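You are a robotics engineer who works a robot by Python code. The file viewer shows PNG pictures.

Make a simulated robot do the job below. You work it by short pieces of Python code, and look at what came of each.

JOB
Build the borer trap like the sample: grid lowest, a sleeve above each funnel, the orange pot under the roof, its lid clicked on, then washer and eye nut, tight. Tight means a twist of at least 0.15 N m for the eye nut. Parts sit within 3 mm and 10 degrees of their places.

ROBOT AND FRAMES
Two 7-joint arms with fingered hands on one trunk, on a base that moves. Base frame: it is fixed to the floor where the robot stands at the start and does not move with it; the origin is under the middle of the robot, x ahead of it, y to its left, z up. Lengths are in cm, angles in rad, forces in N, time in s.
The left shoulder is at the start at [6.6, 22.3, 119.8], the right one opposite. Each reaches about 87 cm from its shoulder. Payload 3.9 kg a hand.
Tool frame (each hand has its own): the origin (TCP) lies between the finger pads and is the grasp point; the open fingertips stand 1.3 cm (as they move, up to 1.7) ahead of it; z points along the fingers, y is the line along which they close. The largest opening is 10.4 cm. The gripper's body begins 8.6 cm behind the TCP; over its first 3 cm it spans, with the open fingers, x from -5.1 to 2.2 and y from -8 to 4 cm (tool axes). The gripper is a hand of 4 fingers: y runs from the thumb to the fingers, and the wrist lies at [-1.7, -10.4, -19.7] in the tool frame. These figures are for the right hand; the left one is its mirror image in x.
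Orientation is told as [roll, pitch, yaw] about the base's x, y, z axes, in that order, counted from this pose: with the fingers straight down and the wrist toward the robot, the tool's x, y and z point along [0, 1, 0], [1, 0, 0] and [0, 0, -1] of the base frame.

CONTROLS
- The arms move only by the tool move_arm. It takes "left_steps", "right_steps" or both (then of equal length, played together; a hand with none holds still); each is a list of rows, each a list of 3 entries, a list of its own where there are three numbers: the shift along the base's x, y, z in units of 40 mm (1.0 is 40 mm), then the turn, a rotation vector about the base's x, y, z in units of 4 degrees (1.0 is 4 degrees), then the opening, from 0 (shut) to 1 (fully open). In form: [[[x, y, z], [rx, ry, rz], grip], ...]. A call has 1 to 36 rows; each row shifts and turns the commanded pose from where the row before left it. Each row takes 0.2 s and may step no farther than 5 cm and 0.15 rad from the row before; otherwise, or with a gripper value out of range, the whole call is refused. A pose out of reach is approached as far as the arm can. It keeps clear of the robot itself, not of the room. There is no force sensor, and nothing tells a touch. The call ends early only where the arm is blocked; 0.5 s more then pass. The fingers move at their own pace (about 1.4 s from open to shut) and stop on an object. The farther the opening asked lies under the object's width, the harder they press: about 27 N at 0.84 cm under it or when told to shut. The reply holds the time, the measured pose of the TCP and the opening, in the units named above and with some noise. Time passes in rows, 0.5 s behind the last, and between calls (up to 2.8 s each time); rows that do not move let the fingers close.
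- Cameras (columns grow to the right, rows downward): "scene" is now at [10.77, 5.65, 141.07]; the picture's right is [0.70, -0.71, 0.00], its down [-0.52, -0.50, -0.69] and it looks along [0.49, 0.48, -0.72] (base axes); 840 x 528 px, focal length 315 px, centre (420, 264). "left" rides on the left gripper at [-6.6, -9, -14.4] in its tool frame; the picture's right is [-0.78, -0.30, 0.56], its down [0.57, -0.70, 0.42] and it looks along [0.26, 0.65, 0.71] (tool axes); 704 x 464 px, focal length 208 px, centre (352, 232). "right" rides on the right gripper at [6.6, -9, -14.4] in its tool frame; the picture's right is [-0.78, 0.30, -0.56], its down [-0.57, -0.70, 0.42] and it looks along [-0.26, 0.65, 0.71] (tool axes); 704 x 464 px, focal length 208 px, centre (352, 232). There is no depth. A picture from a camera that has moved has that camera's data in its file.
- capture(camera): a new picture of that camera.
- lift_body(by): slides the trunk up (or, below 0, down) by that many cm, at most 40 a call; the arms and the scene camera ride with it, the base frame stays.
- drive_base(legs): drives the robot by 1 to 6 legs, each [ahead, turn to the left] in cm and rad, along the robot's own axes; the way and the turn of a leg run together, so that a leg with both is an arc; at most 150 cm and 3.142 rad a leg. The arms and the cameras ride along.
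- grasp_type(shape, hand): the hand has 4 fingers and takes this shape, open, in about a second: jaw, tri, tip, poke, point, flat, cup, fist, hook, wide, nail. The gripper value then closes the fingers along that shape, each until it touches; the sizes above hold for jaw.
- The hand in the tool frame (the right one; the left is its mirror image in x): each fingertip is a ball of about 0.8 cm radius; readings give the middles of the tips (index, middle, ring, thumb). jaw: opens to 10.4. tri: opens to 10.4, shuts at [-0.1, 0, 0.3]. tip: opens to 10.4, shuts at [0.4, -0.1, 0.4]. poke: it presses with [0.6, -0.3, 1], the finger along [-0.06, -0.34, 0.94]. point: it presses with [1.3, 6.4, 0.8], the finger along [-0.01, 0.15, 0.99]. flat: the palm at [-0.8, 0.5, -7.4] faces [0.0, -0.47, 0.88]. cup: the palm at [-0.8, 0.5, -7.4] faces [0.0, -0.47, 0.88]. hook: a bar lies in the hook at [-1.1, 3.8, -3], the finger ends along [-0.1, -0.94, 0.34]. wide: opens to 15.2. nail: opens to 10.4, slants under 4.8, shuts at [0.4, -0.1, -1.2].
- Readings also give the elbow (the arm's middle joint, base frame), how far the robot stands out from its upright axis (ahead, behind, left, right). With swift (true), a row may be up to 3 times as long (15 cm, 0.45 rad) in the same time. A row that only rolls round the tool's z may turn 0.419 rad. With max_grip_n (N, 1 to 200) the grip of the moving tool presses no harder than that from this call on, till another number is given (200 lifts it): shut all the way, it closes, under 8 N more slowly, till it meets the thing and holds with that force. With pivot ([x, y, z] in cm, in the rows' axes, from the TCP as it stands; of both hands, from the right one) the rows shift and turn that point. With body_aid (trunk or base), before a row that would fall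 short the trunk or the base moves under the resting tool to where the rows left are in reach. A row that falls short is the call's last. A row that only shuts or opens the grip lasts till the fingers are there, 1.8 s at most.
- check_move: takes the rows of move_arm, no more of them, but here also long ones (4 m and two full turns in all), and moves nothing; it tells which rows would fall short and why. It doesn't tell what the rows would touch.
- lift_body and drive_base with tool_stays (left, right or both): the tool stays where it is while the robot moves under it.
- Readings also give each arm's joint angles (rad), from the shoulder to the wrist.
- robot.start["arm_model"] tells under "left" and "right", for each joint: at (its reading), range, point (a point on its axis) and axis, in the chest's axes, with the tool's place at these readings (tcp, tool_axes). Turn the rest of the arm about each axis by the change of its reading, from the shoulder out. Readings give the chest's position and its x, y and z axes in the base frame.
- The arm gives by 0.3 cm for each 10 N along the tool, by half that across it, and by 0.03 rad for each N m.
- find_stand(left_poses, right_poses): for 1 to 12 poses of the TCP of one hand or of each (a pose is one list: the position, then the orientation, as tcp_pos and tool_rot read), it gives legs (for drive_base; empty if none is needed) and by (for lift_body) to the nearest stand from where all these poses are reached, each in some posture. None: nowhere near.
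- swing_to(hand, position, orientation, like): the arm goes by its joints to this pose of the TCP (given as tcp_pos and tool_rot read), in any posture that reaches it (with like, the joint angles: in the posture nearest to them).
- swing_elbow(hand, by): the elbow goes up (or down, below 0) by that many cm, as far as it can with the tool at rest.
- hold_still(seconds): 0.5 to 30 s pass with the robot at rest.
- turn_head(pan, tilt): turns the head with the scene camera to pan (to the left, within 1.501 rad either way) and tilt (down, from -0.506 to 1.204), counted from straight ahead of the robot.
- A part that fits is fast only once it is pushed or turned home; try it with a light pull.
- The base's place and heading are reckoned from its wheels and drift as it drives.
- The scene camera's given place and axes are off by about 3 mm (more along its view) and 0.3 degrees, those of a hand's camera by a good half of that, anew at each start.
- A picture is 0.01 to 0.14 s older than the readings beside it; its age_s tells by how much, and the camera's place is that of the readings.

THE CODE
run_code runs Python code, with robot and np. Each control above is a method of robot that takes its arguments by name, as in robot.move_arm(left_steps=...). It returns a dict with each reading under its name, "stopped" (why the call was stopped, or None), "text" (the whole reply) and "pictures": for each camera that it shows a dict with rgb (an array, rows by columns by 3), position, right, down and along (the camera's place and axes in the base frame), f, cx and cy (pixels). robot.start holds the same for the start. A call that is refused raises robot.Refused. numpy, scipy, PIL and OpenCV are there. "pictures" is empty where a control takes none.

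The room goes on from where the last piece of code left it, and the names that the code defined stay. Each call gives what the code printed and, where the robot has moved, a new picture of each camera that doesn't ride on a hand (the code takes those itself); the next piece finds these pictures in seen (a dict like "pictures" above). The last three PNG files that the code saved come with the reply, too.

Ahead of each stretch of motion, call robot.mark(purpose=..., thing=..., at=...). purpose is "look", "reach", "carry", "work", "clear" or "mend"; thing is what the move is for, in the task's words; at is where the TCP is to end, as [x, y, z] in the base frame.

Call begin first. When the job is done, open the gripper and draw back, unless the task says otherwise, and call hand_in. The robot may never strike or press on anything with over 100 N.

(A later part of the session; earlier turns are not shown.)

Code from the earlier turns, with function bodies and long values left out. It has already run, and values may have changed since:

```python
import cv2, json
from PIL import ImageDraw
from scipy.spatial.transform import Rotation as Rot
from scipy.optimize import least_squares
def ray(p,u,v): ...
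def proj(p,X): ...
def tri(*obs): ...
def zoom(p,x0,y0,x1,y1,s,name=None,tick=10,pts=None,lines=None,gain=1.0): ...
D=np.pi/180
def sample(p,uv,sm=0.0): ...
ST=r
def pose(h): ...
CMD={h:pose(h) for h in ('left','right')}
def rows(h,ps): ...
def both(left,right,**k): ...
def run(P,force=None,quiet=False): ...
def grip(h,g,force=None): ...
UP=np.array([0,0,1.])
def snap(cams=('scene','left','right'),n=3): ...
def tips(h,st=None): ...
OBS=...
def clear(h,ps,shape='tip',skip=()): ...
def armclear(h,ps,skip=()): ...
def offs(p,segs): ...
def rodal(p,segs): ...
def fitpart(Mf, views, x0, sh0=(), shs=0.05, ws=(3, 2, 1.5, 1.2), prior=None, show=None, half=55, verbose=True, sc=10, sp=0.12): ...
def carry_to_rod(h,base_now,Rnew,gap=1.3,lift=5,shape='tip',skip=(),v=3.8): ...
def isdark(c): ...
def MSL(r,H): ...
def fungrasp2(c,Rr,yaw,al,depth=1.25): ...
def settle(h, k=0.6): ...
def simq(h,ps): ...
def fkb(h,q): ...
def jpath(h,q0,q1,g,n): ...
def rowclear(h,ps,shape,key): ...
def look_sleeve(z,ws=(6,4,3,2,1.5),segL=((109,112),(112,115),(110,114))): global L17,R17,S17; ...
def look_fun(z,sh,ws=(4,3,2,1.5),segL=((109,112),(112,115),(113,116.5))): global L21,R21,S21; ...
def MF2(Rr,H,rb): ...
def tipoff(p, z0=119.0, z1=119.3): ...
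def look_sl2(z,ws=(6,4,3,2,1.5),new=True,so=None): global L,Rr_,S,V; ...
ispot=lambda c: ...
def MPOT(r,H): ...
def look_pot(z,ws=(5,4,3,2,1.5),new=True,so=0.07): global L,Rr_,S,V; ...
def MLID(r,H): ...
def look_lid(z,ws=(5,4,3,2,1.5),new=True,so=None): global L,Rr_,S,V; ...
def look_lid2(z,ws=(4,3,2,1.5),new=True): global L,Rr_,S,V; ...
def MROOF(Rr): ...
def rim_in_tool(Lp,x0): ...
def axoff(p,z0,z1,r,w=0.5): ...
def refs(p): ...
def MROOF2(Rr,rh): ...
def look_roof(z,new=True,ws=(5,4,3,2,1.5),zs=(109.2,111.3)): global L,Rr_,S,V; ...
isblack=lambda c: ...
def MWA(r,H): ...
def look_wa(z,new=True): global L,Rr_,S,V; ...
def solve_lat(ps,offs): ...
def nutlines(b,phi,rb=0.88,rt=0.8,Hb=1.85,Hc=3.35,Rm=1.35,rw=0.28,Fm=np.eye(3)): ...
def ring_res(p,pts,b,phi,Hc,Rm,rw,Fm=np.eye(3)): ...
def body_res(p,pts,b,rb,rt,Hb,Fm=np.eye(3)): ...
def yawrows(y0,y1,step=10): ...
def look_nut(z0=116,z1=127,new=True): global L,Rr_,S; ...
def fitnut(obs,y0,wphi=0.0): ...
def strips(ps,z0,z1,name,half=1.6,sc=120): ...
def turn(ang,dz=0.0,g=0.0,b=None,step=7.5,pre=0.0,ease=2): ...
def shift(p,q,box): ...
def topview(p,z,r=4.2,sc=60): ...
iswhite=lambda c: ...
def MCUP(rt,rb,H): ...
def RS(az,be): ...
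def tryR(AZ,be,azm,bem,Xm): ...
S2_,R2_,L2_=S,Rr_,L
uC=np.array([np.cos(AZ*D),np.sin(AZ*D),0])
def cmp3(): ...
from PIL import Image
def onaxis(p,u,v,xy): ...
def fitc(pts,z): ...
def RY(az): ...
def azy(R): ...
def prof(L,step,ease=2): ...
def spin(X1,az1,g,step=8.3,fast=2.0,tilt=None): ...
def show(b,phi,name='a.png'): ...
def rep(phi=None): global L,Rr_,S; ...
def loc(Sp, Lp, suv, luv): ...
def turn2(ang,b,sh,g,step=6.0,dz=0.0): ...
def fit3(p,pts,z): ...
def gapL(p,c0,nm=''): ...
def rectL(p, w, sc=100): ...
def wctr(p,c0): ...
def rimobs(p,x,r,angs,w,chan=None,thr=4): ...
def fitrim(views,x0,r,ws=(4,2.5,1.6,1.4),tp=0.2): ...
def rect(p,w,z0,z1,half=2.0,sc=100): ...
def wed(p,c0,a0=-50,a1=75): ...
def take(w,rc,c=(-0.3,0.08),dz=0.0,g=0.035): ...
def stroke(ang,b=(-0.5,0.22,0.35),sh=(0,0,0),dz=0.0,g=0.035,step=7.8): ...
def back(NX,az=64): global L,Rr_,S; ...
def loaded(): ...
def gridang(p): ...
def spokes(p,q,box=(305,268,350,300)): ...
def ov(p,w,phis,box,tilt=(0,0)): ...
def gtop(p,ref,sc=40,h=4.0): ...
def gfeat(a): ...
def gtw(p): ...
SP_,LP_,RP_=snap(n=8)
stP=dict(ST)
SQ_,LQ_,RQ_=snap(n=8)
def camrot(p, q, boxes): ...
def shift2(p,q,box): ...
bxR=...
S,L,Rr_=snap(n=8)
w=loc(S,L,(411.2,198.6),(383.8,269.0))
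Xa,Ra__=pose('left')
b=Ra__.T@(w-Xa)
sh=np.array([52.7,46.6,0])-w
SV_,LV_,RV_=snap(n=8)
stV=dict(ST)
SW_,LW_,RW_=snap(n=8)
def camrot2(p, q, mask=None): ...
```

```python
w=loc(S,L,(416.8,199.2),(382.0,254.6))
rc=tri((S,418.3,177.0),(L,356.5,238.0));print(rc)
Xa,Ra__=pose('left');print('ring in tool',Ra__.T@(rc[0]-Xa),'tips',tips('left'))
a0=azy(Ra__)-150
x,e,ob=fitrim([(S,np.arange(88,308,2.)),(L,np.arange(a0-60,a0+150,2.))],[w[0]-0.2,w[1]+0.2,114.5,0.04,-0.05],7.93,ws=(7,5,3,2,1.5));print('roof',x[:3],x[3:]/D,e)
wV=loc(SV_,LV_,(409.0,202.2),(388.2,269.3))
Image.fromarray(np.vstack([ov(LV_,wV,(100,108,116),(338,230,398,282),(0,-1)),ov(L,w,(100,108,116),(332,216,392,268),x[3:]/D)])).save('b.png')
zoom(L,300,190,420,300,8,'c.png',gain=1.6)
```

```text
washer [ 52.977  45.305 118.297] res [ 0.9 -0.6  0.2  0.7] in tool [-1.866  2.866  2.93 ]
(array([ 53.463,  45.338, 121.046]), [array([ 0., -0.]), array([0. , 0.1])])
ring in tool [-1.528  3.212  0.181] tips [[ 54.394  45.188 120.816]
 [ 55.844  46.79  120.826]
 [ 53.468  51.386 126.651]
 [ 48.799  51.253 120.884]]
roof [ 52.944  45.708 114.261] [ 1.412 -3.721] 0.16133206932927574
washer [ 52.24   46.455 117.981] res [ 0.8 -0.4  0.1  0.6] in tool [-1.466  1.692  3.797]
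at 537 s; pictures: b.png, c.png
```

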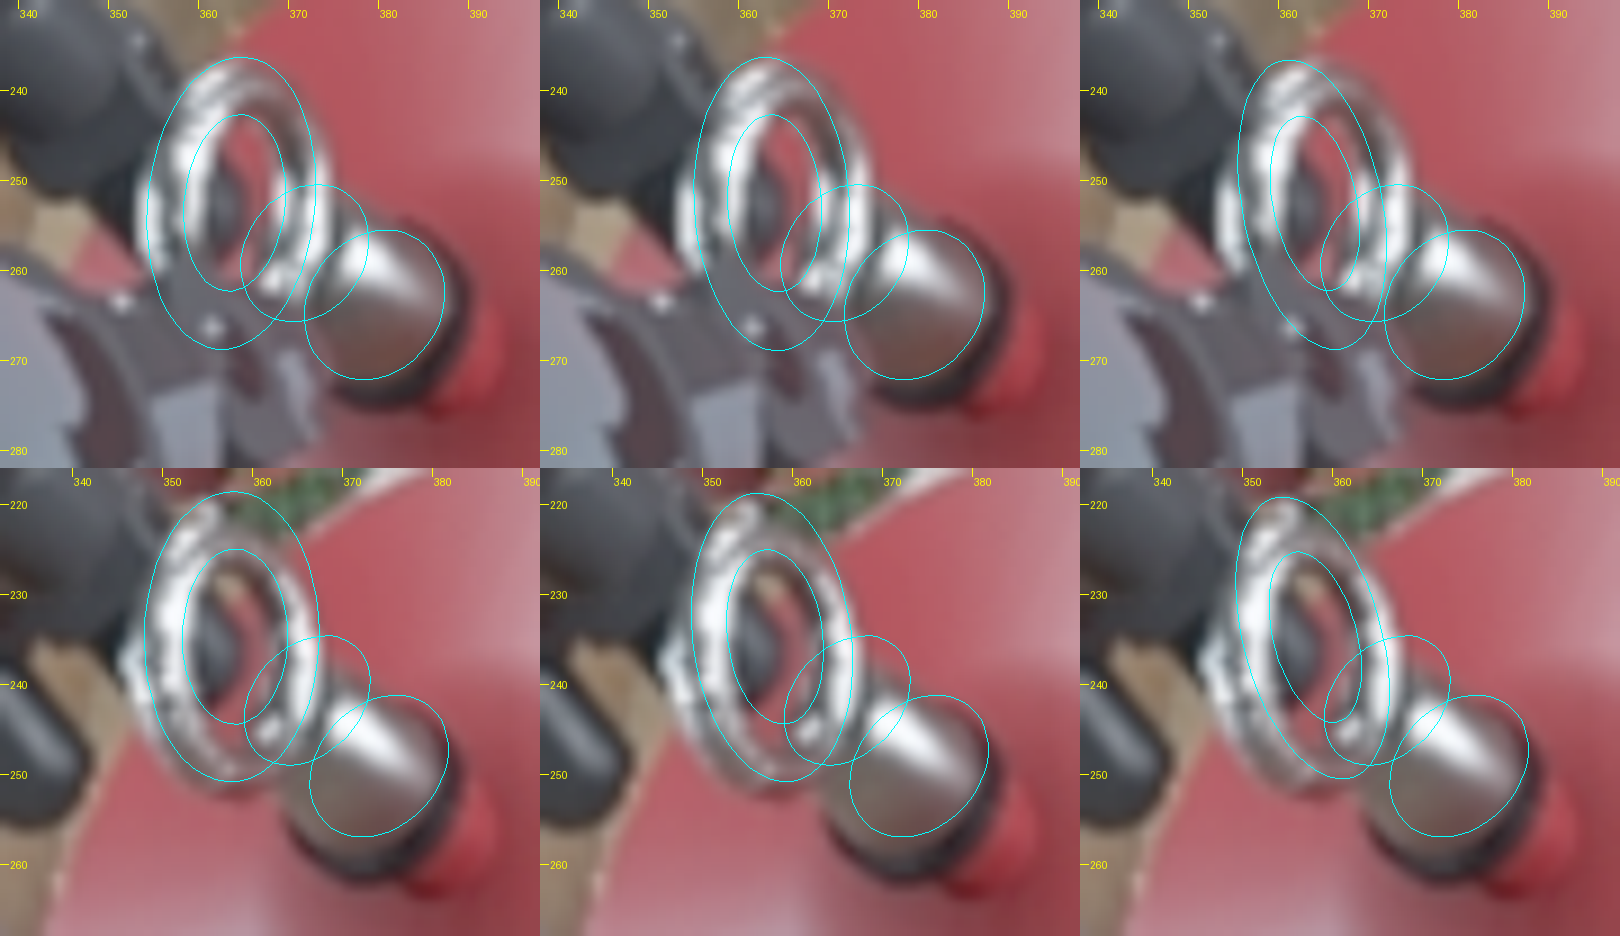

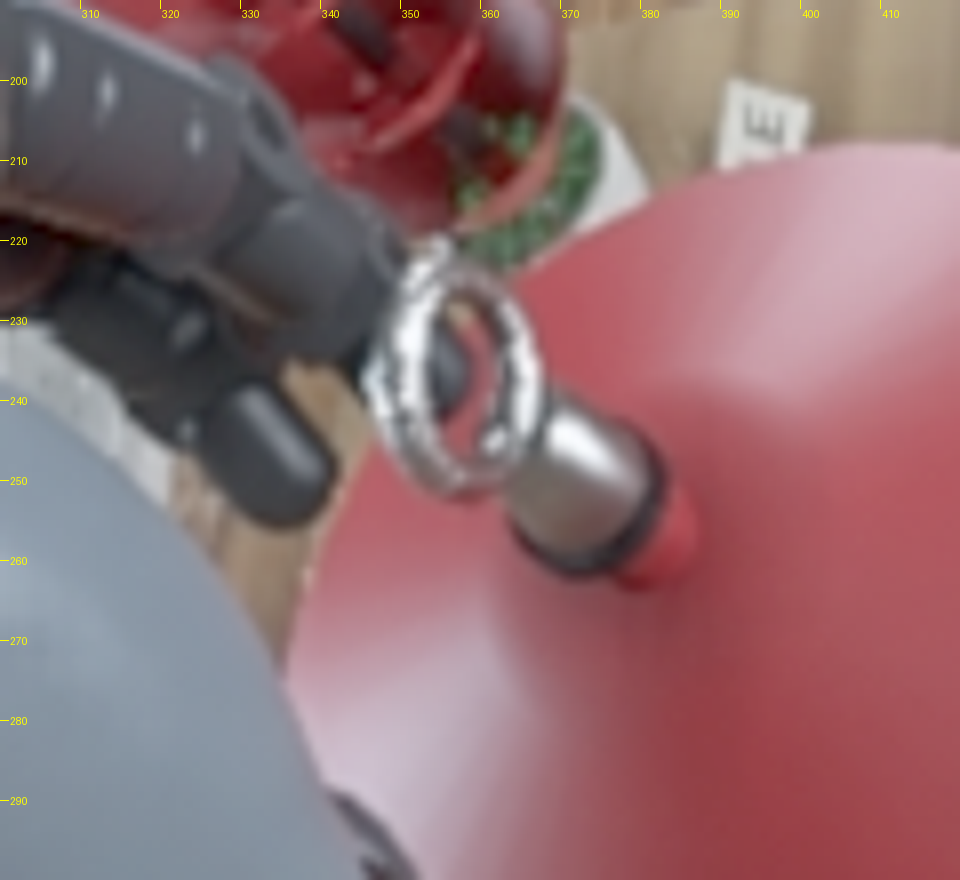

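```python
robot.mark(purpose='clear',thing='borer trap',at=[float(v) for v in CMD['right'][0]])
r=grip('right',1.0)
S,L,Rr_=snap(n=6)
Image.fromarray(np.hstack([np.array(zoom(p,350,150,475,345,5,None,gain=1.3)) for p in (S2_,SW_,S)])).save('a.png')
zoom(L,300,200,420,330,7,'c.png',gain=1.6)
Image.fromarray(Rr_['rgb']).save('R.png')
```

```text
right X [52.39 46.55 94.05] err [0.047 0.156 0.15 ] rot err deg [-0.188  0.038 -0.098] w 10.3 
 tips [[1.14, 5.66, 0.27], [-1.13, 6.01, 0.34], [-3.04, -0.7, -5.47], [0.09, -6.14, 0.1]] q [0.831, 1.021, -1.054, 1.897, -2.662, 0.421, -1.086] elbow [35.67, -4.64, 111.26]
at 538 s; pictures: scene, a.png, c.png, R.png
```

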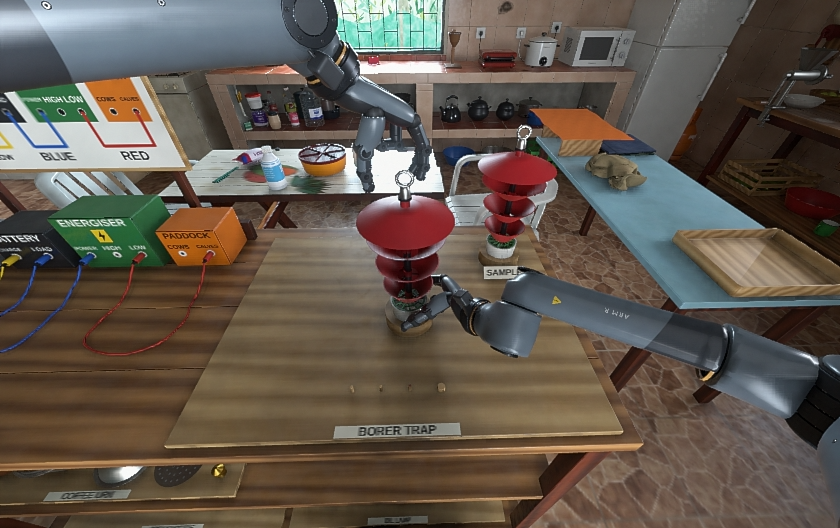

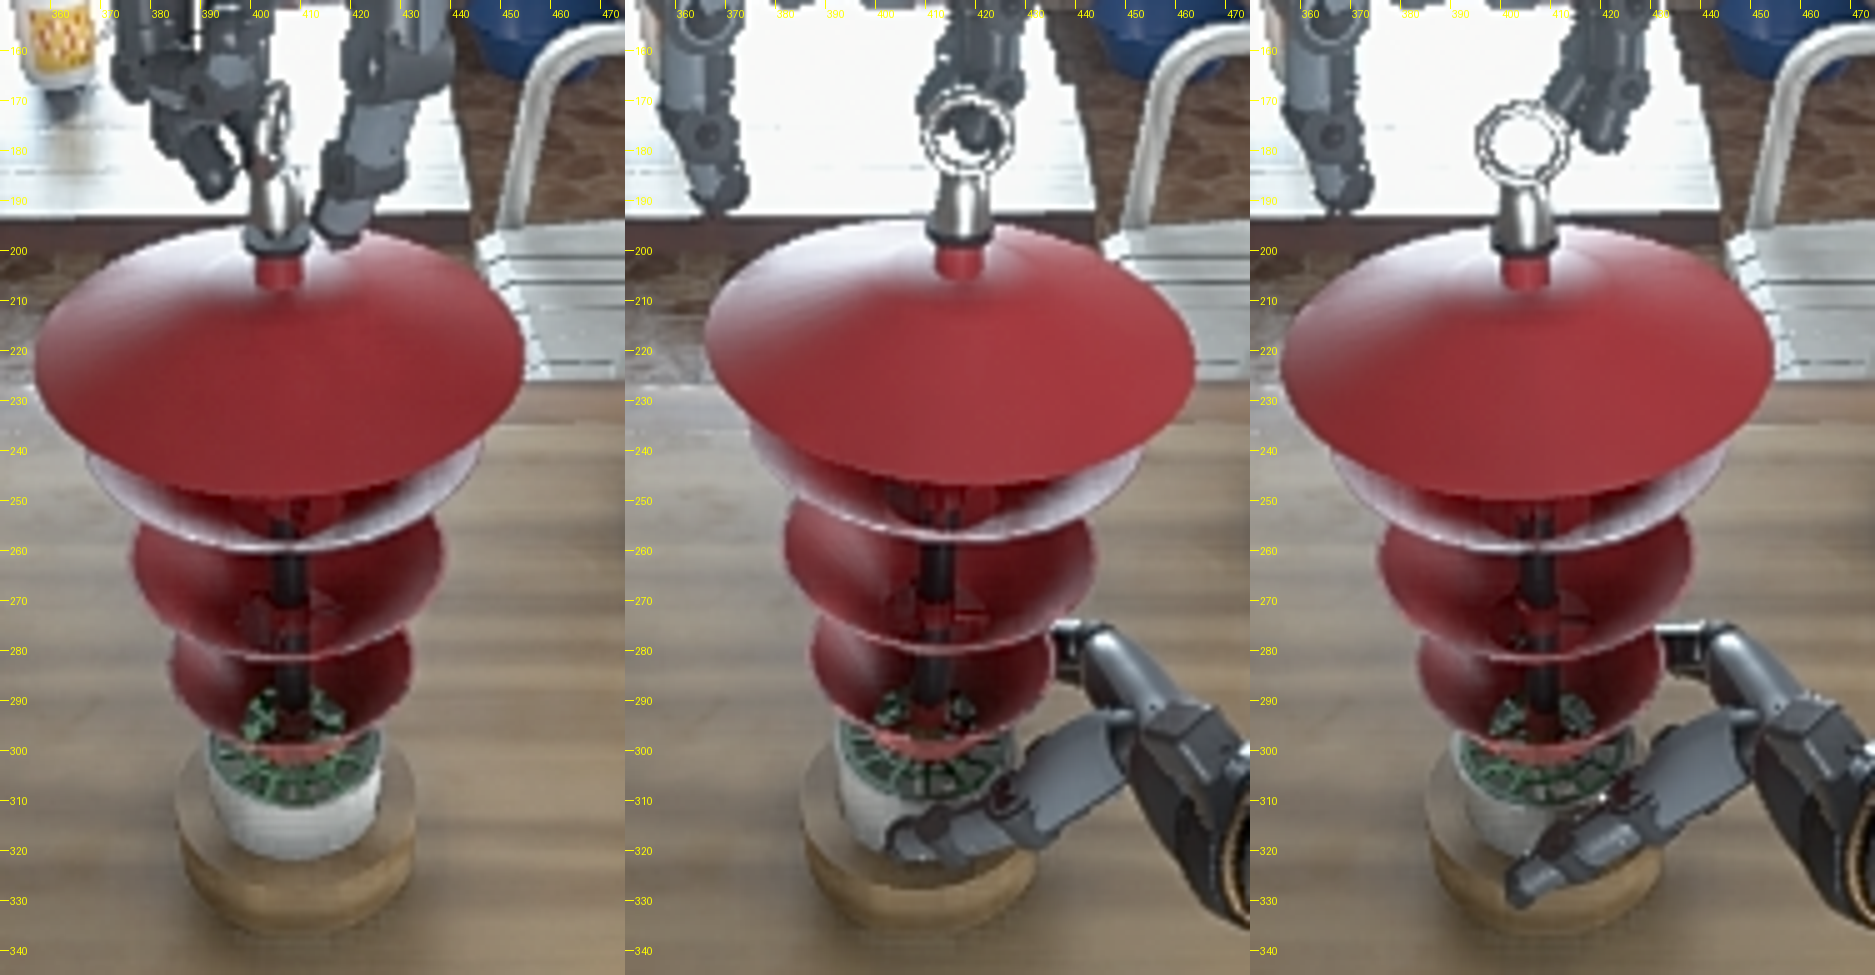

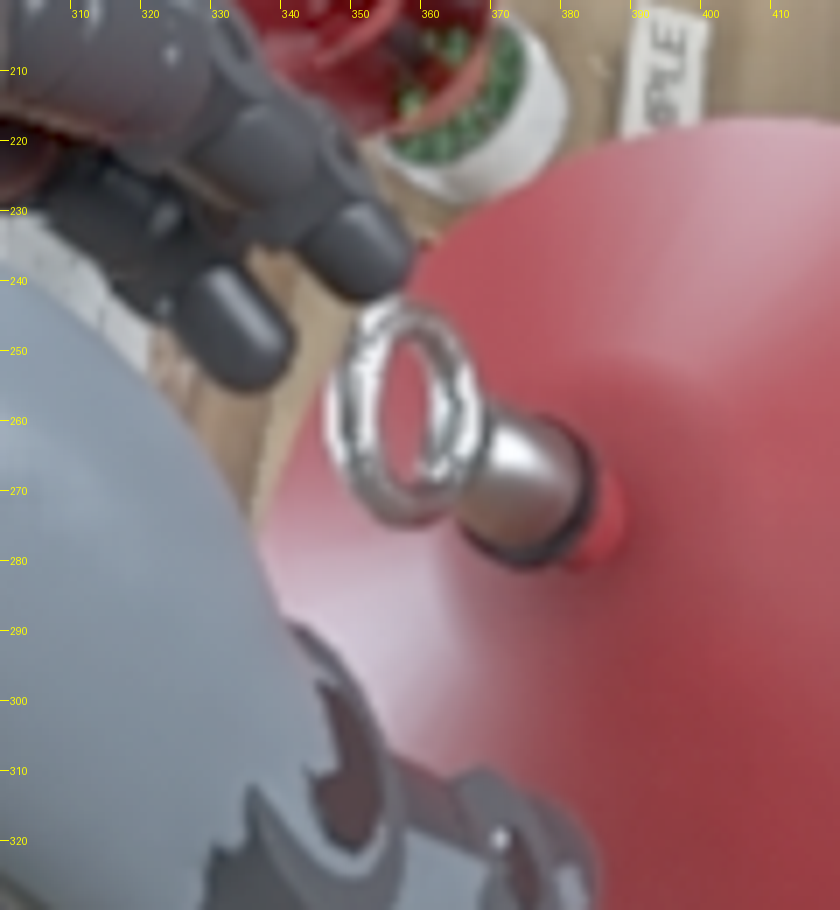

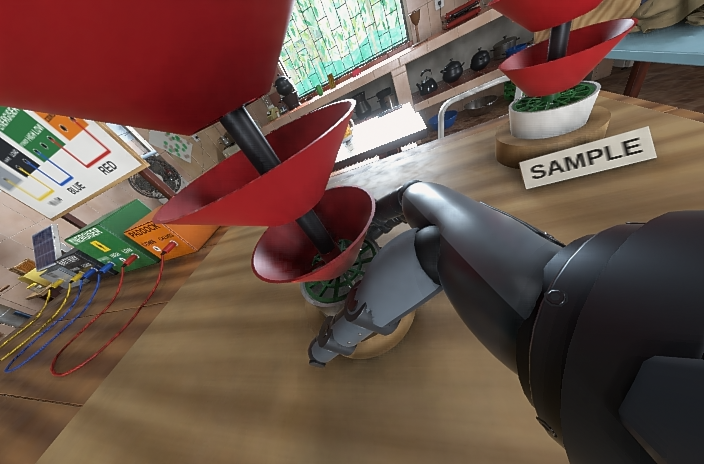

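```python
OBS['eye']=(52.3,47.0,1.5,118,122.7)
Xl,Rl=CMD['left'];Xr,Rr0=CMD['right']
wl=[(Xl+UP*6.5,Rl,0.62),(np.array([42.0,60.0,129.0]),RY(-10),1.0)]
wr=[(Xr-uC*6+UP*1.2,Rr0,1.0),(np.array([54.0,28.0,100.0]),RS(92,28),1.0)]
P=both(wl,wr,v=2.5)
print(len(P['left']))
clear('left',P['left'],'tri');clear('right',P['right'],'tri');armclear('left',P['left']);armclear('right',P['right'])
rowclear('left',P['left'],'tri','eye');rowclear('right',P['right'],'tri','f1');rowclear('right',P['right'],'tri','stand')
print(robot.check_move(left_steps=rows('left',P['left']),right_steps=rows('right',P['right']))['text'][:200])
X,R=P['right'][-1][:2];print('camera',X+R@np.array([6.6,-9,-14.4]))
```

```text
11
left clearance {'eye': (0.3, 0.0, 0.0), 'rod': (2.2, 0.0, 0.0), 'hub': (2.8, 0.0, 0.0), 'roof2': (3.6, 0.0, 0.0), 'pot': (4.3, 0.0, 0.0), 'roof': (4.9, 0.0, 0.0)}
right clearance {'stand': (0.4, 0.0, 19.0), 'f1': (1.0, 0.0, 3.0), 'cup': (1.4, 0.0, 0.0), 'f1b': (1.6, 0.0, 3.0), 'f1c': (2.5, 0.0, 3.0), 'board': (2.6, 0.0, 17.0), 'f2': (3.7, 0.0, 4.0), 'rod': (4.8, 0.0, 7.0), 'f3': (5.7, 0.0, 15.0)}
left arm clearance {} q [ 2.259  1.625 -1.577  2.094  1.955 -1.237  0.538] margin 0.42 elbow [  1.982  77.924 137.149]
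right arm clearance {'board': (7.9, 0.0, 8.0)} q [ 0.932  1.688 -1.259  2.067 -2.298 -0.03  -1.164] margin 0.21 elbow [ 26.493 -14.364 124.996]
eye [ 0.3  0.3  1.9  3.7  3.8  4.2  5.1  6.8  8.9 10.4 11.1]
f1 [ 1.   2.1  3.6  4.   5.   6.3  8.   9.9 11.8 13.1 13.8]
stand [ 0.4  0.9  2.1  3.7  5.5  7.5  9.5 11.5 13.5 14.8 15.5]
every row is in reach
left fingertips at the last pose, as now bent (base frame): [[45.7, 58.2, 128.9], [46.1, 60.3, 128.9], [41.8, 63.0, 134.7], [37.9, 60.7, 129.0]]
right fingertips at the last pose
camera [ 45.341  18.076 112.588]
at 538 s; pictures: scene
```

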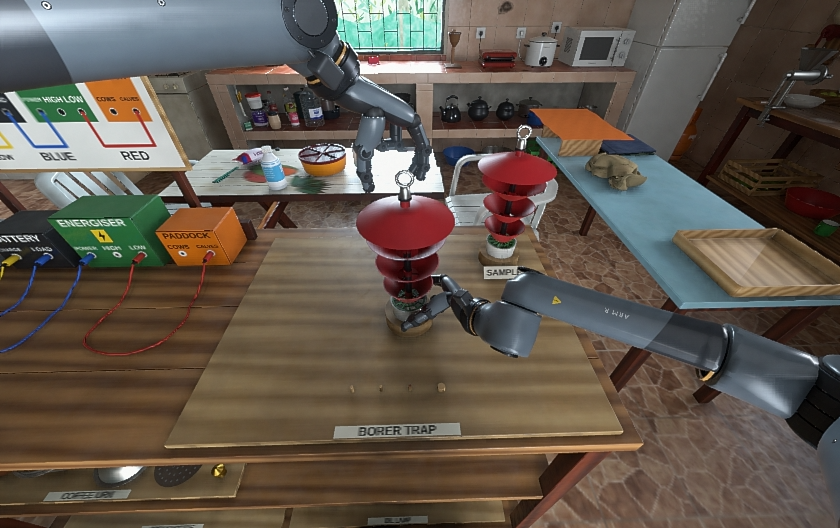

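```python
wl=[(Xl+UP*6.5,Rl,1.0),(np.array([42.0,60.0,129.0]),RY(-10),1.0)]
P=both(wl,wr,v=2.2)
robot.mark(purpose='clear',thing='borer trap',at=[42.0,60.0,129.0])
r=run(P)
S,L,Rr_=snap(n=8)
Image.fromarray(Rr_['rgb']).save('R.png')
cT=np.array([52.3,47.0,106]);cS=np.array([77.5,30.85,106])
def rect2(p,w,z0=88,z1=124,half=9.5,sc=28):
    cam=np.array(p['position']);d=cam-w;d[2]=0;d/=np.linalg.norm(d);e=np.cross(UP,d)
    s=np.arange(-half,half,1/sc);z=np.arange(z1,z0,-1/sc)
    X=np.array([w[0],w[1],0])+z[:,None,None]*UP+s[None,:,None]*e
    a=sample(p,proj(p,X));a=(255*(a.clip(0,255)/255)**(1/1.3)).astype(np.uint8).copy()
    im=Image.fromarray(a);dr=ImageDraw.Draw(im)
    for zz in np.arange(z0+2,z1,2):
        y=(z1-zz)*sc;dr.text((2,y-5),str(zz),fill=(255,255,0));dr.line([(25,y),(40,y)],fill=(0,255,255))
    return np.array(im)
Image.fromarray(np.hstack([rect2(Rr_,cT),rect2(Rr_,cS),rect2(S,cT),rect2(S,cS)])).save('a.png')
```

```text
left X [ 41.95  59.97 129.18] err [-0.05 -0.03  0.18] rot err deg [-0.216  0.097 -0.199] w 9.72 
 tips [[-1.13, 5.87, 0.36], [1.15, 5.87, 0.4], [3.09, -0.7, -5.42], [0.04, -6.05, 0.12]] q [2.344, 1.623, -1.662, 2.086, 1.979, -1.225, 0.524] elbow [1.53, 77.75, 137.49]
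right X [ 54.01  28.15 100.29] err [0.01 0.15 0.29] rot err deg [-0.182  0.108  0.12 ] w 10.3 
 tips [[1.14, 5.66, 0.27], [-1.13, 6.01, 0.34], [-2.99, -0.63, -5.5], [0.09, -6.14, 0.1]] q [0.967, 1.695, -1.276, 2.086, -2.374, -0.01, -1.075] elbow [26.66, -14.49, 125.17]
at 555 s; pictures: scene, R.png
```

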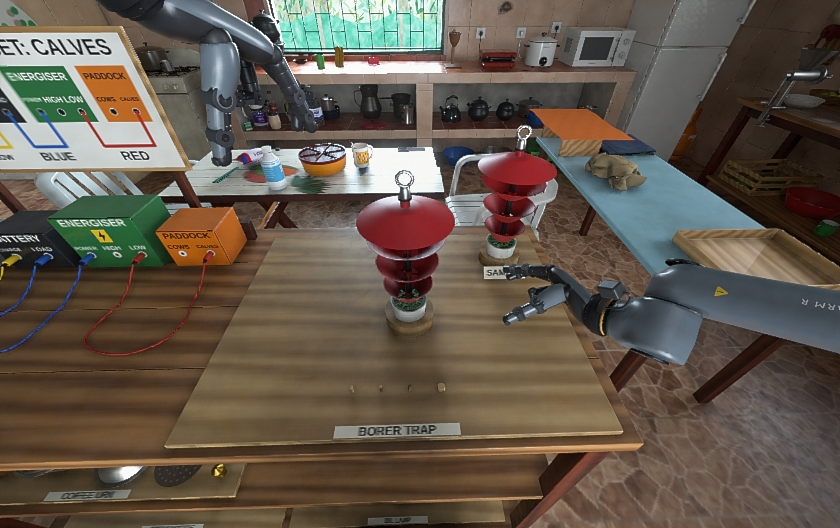

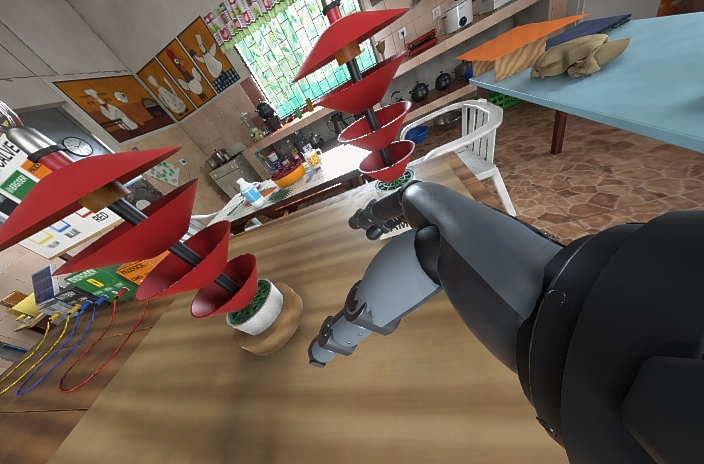

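```python
im=np.hstack([rect2(Rr_,cT,sc=22),rect2(Rr_,cS,sc=22),rect2(S,cT,sc=22),rect2(S,cS,sc=22)]);print(im.shape)
Image.fromarray(im).save('cmp.png')
Image.fromarray(np.hstack([rect(Rr_,cT,110.5,122,half=3,sc=70),rect(Rr_,cS,110.5,122,half=3,sc=70),rect(S,cT,112,123.5,half=3,sc=70),rect(S,cS,112,123.5,half=3,sc=70)])).save('top.png')
x,e,ob=fitrim([(S,np.arange(88,308,2.))],[52.3,47.0,114.3,0,0],7.93,ws=(4,3,2,1.5));print('roof',x[:3],x[3:]/D,e)
```

```text
(792, 1672, 3)
roof [ 52.146  47.114 114.128] [-0.36  -0.176] 0.12119966682193674
at 555 s; pictures: cmp.png, top.png
```

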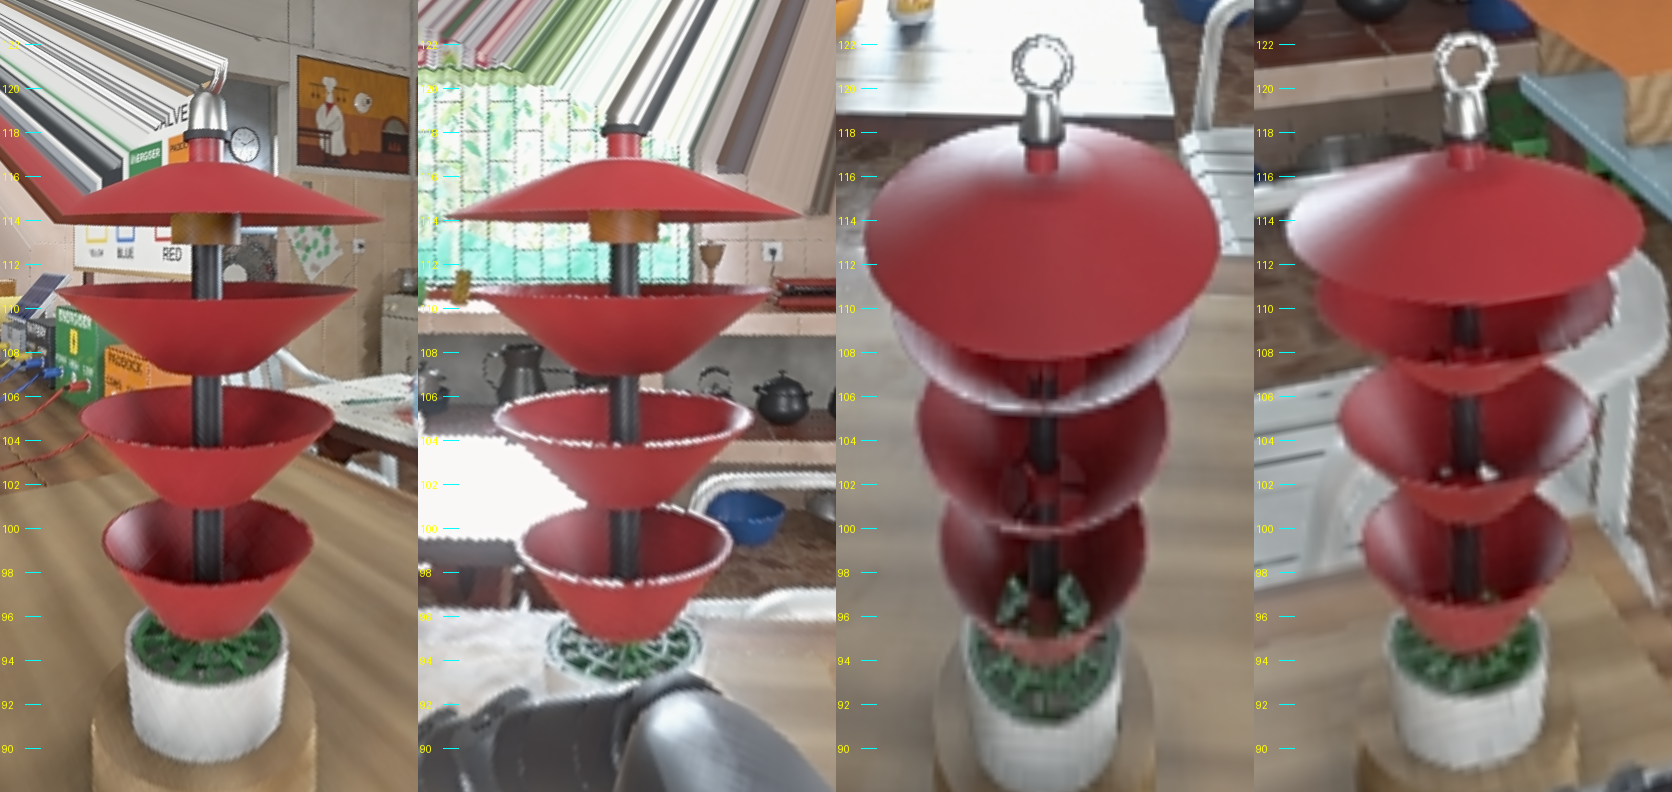

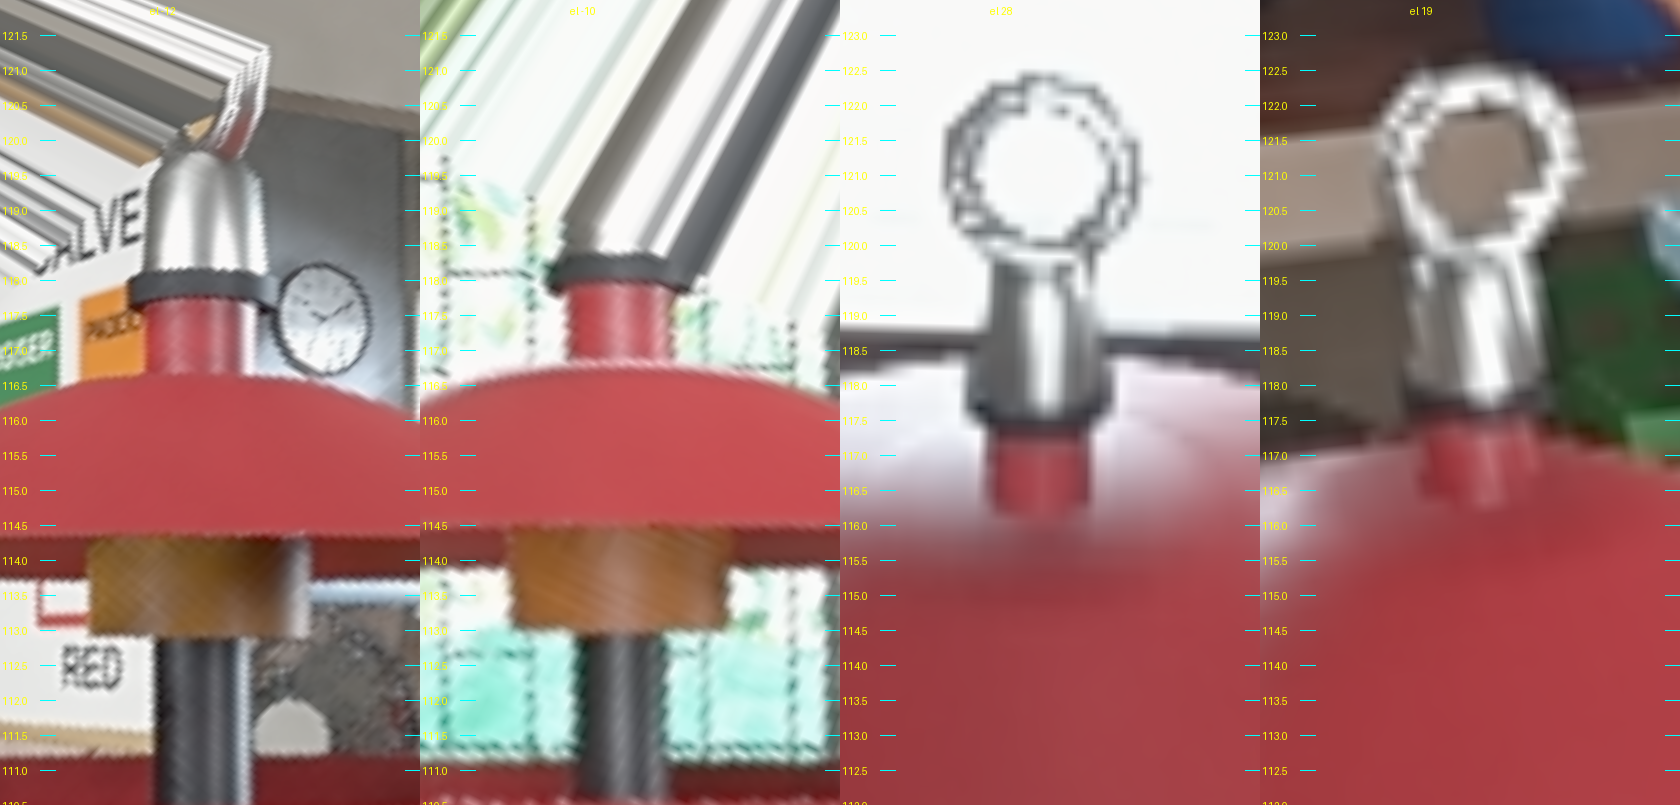

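Request:
hand_in()

```text
Handed in.
```

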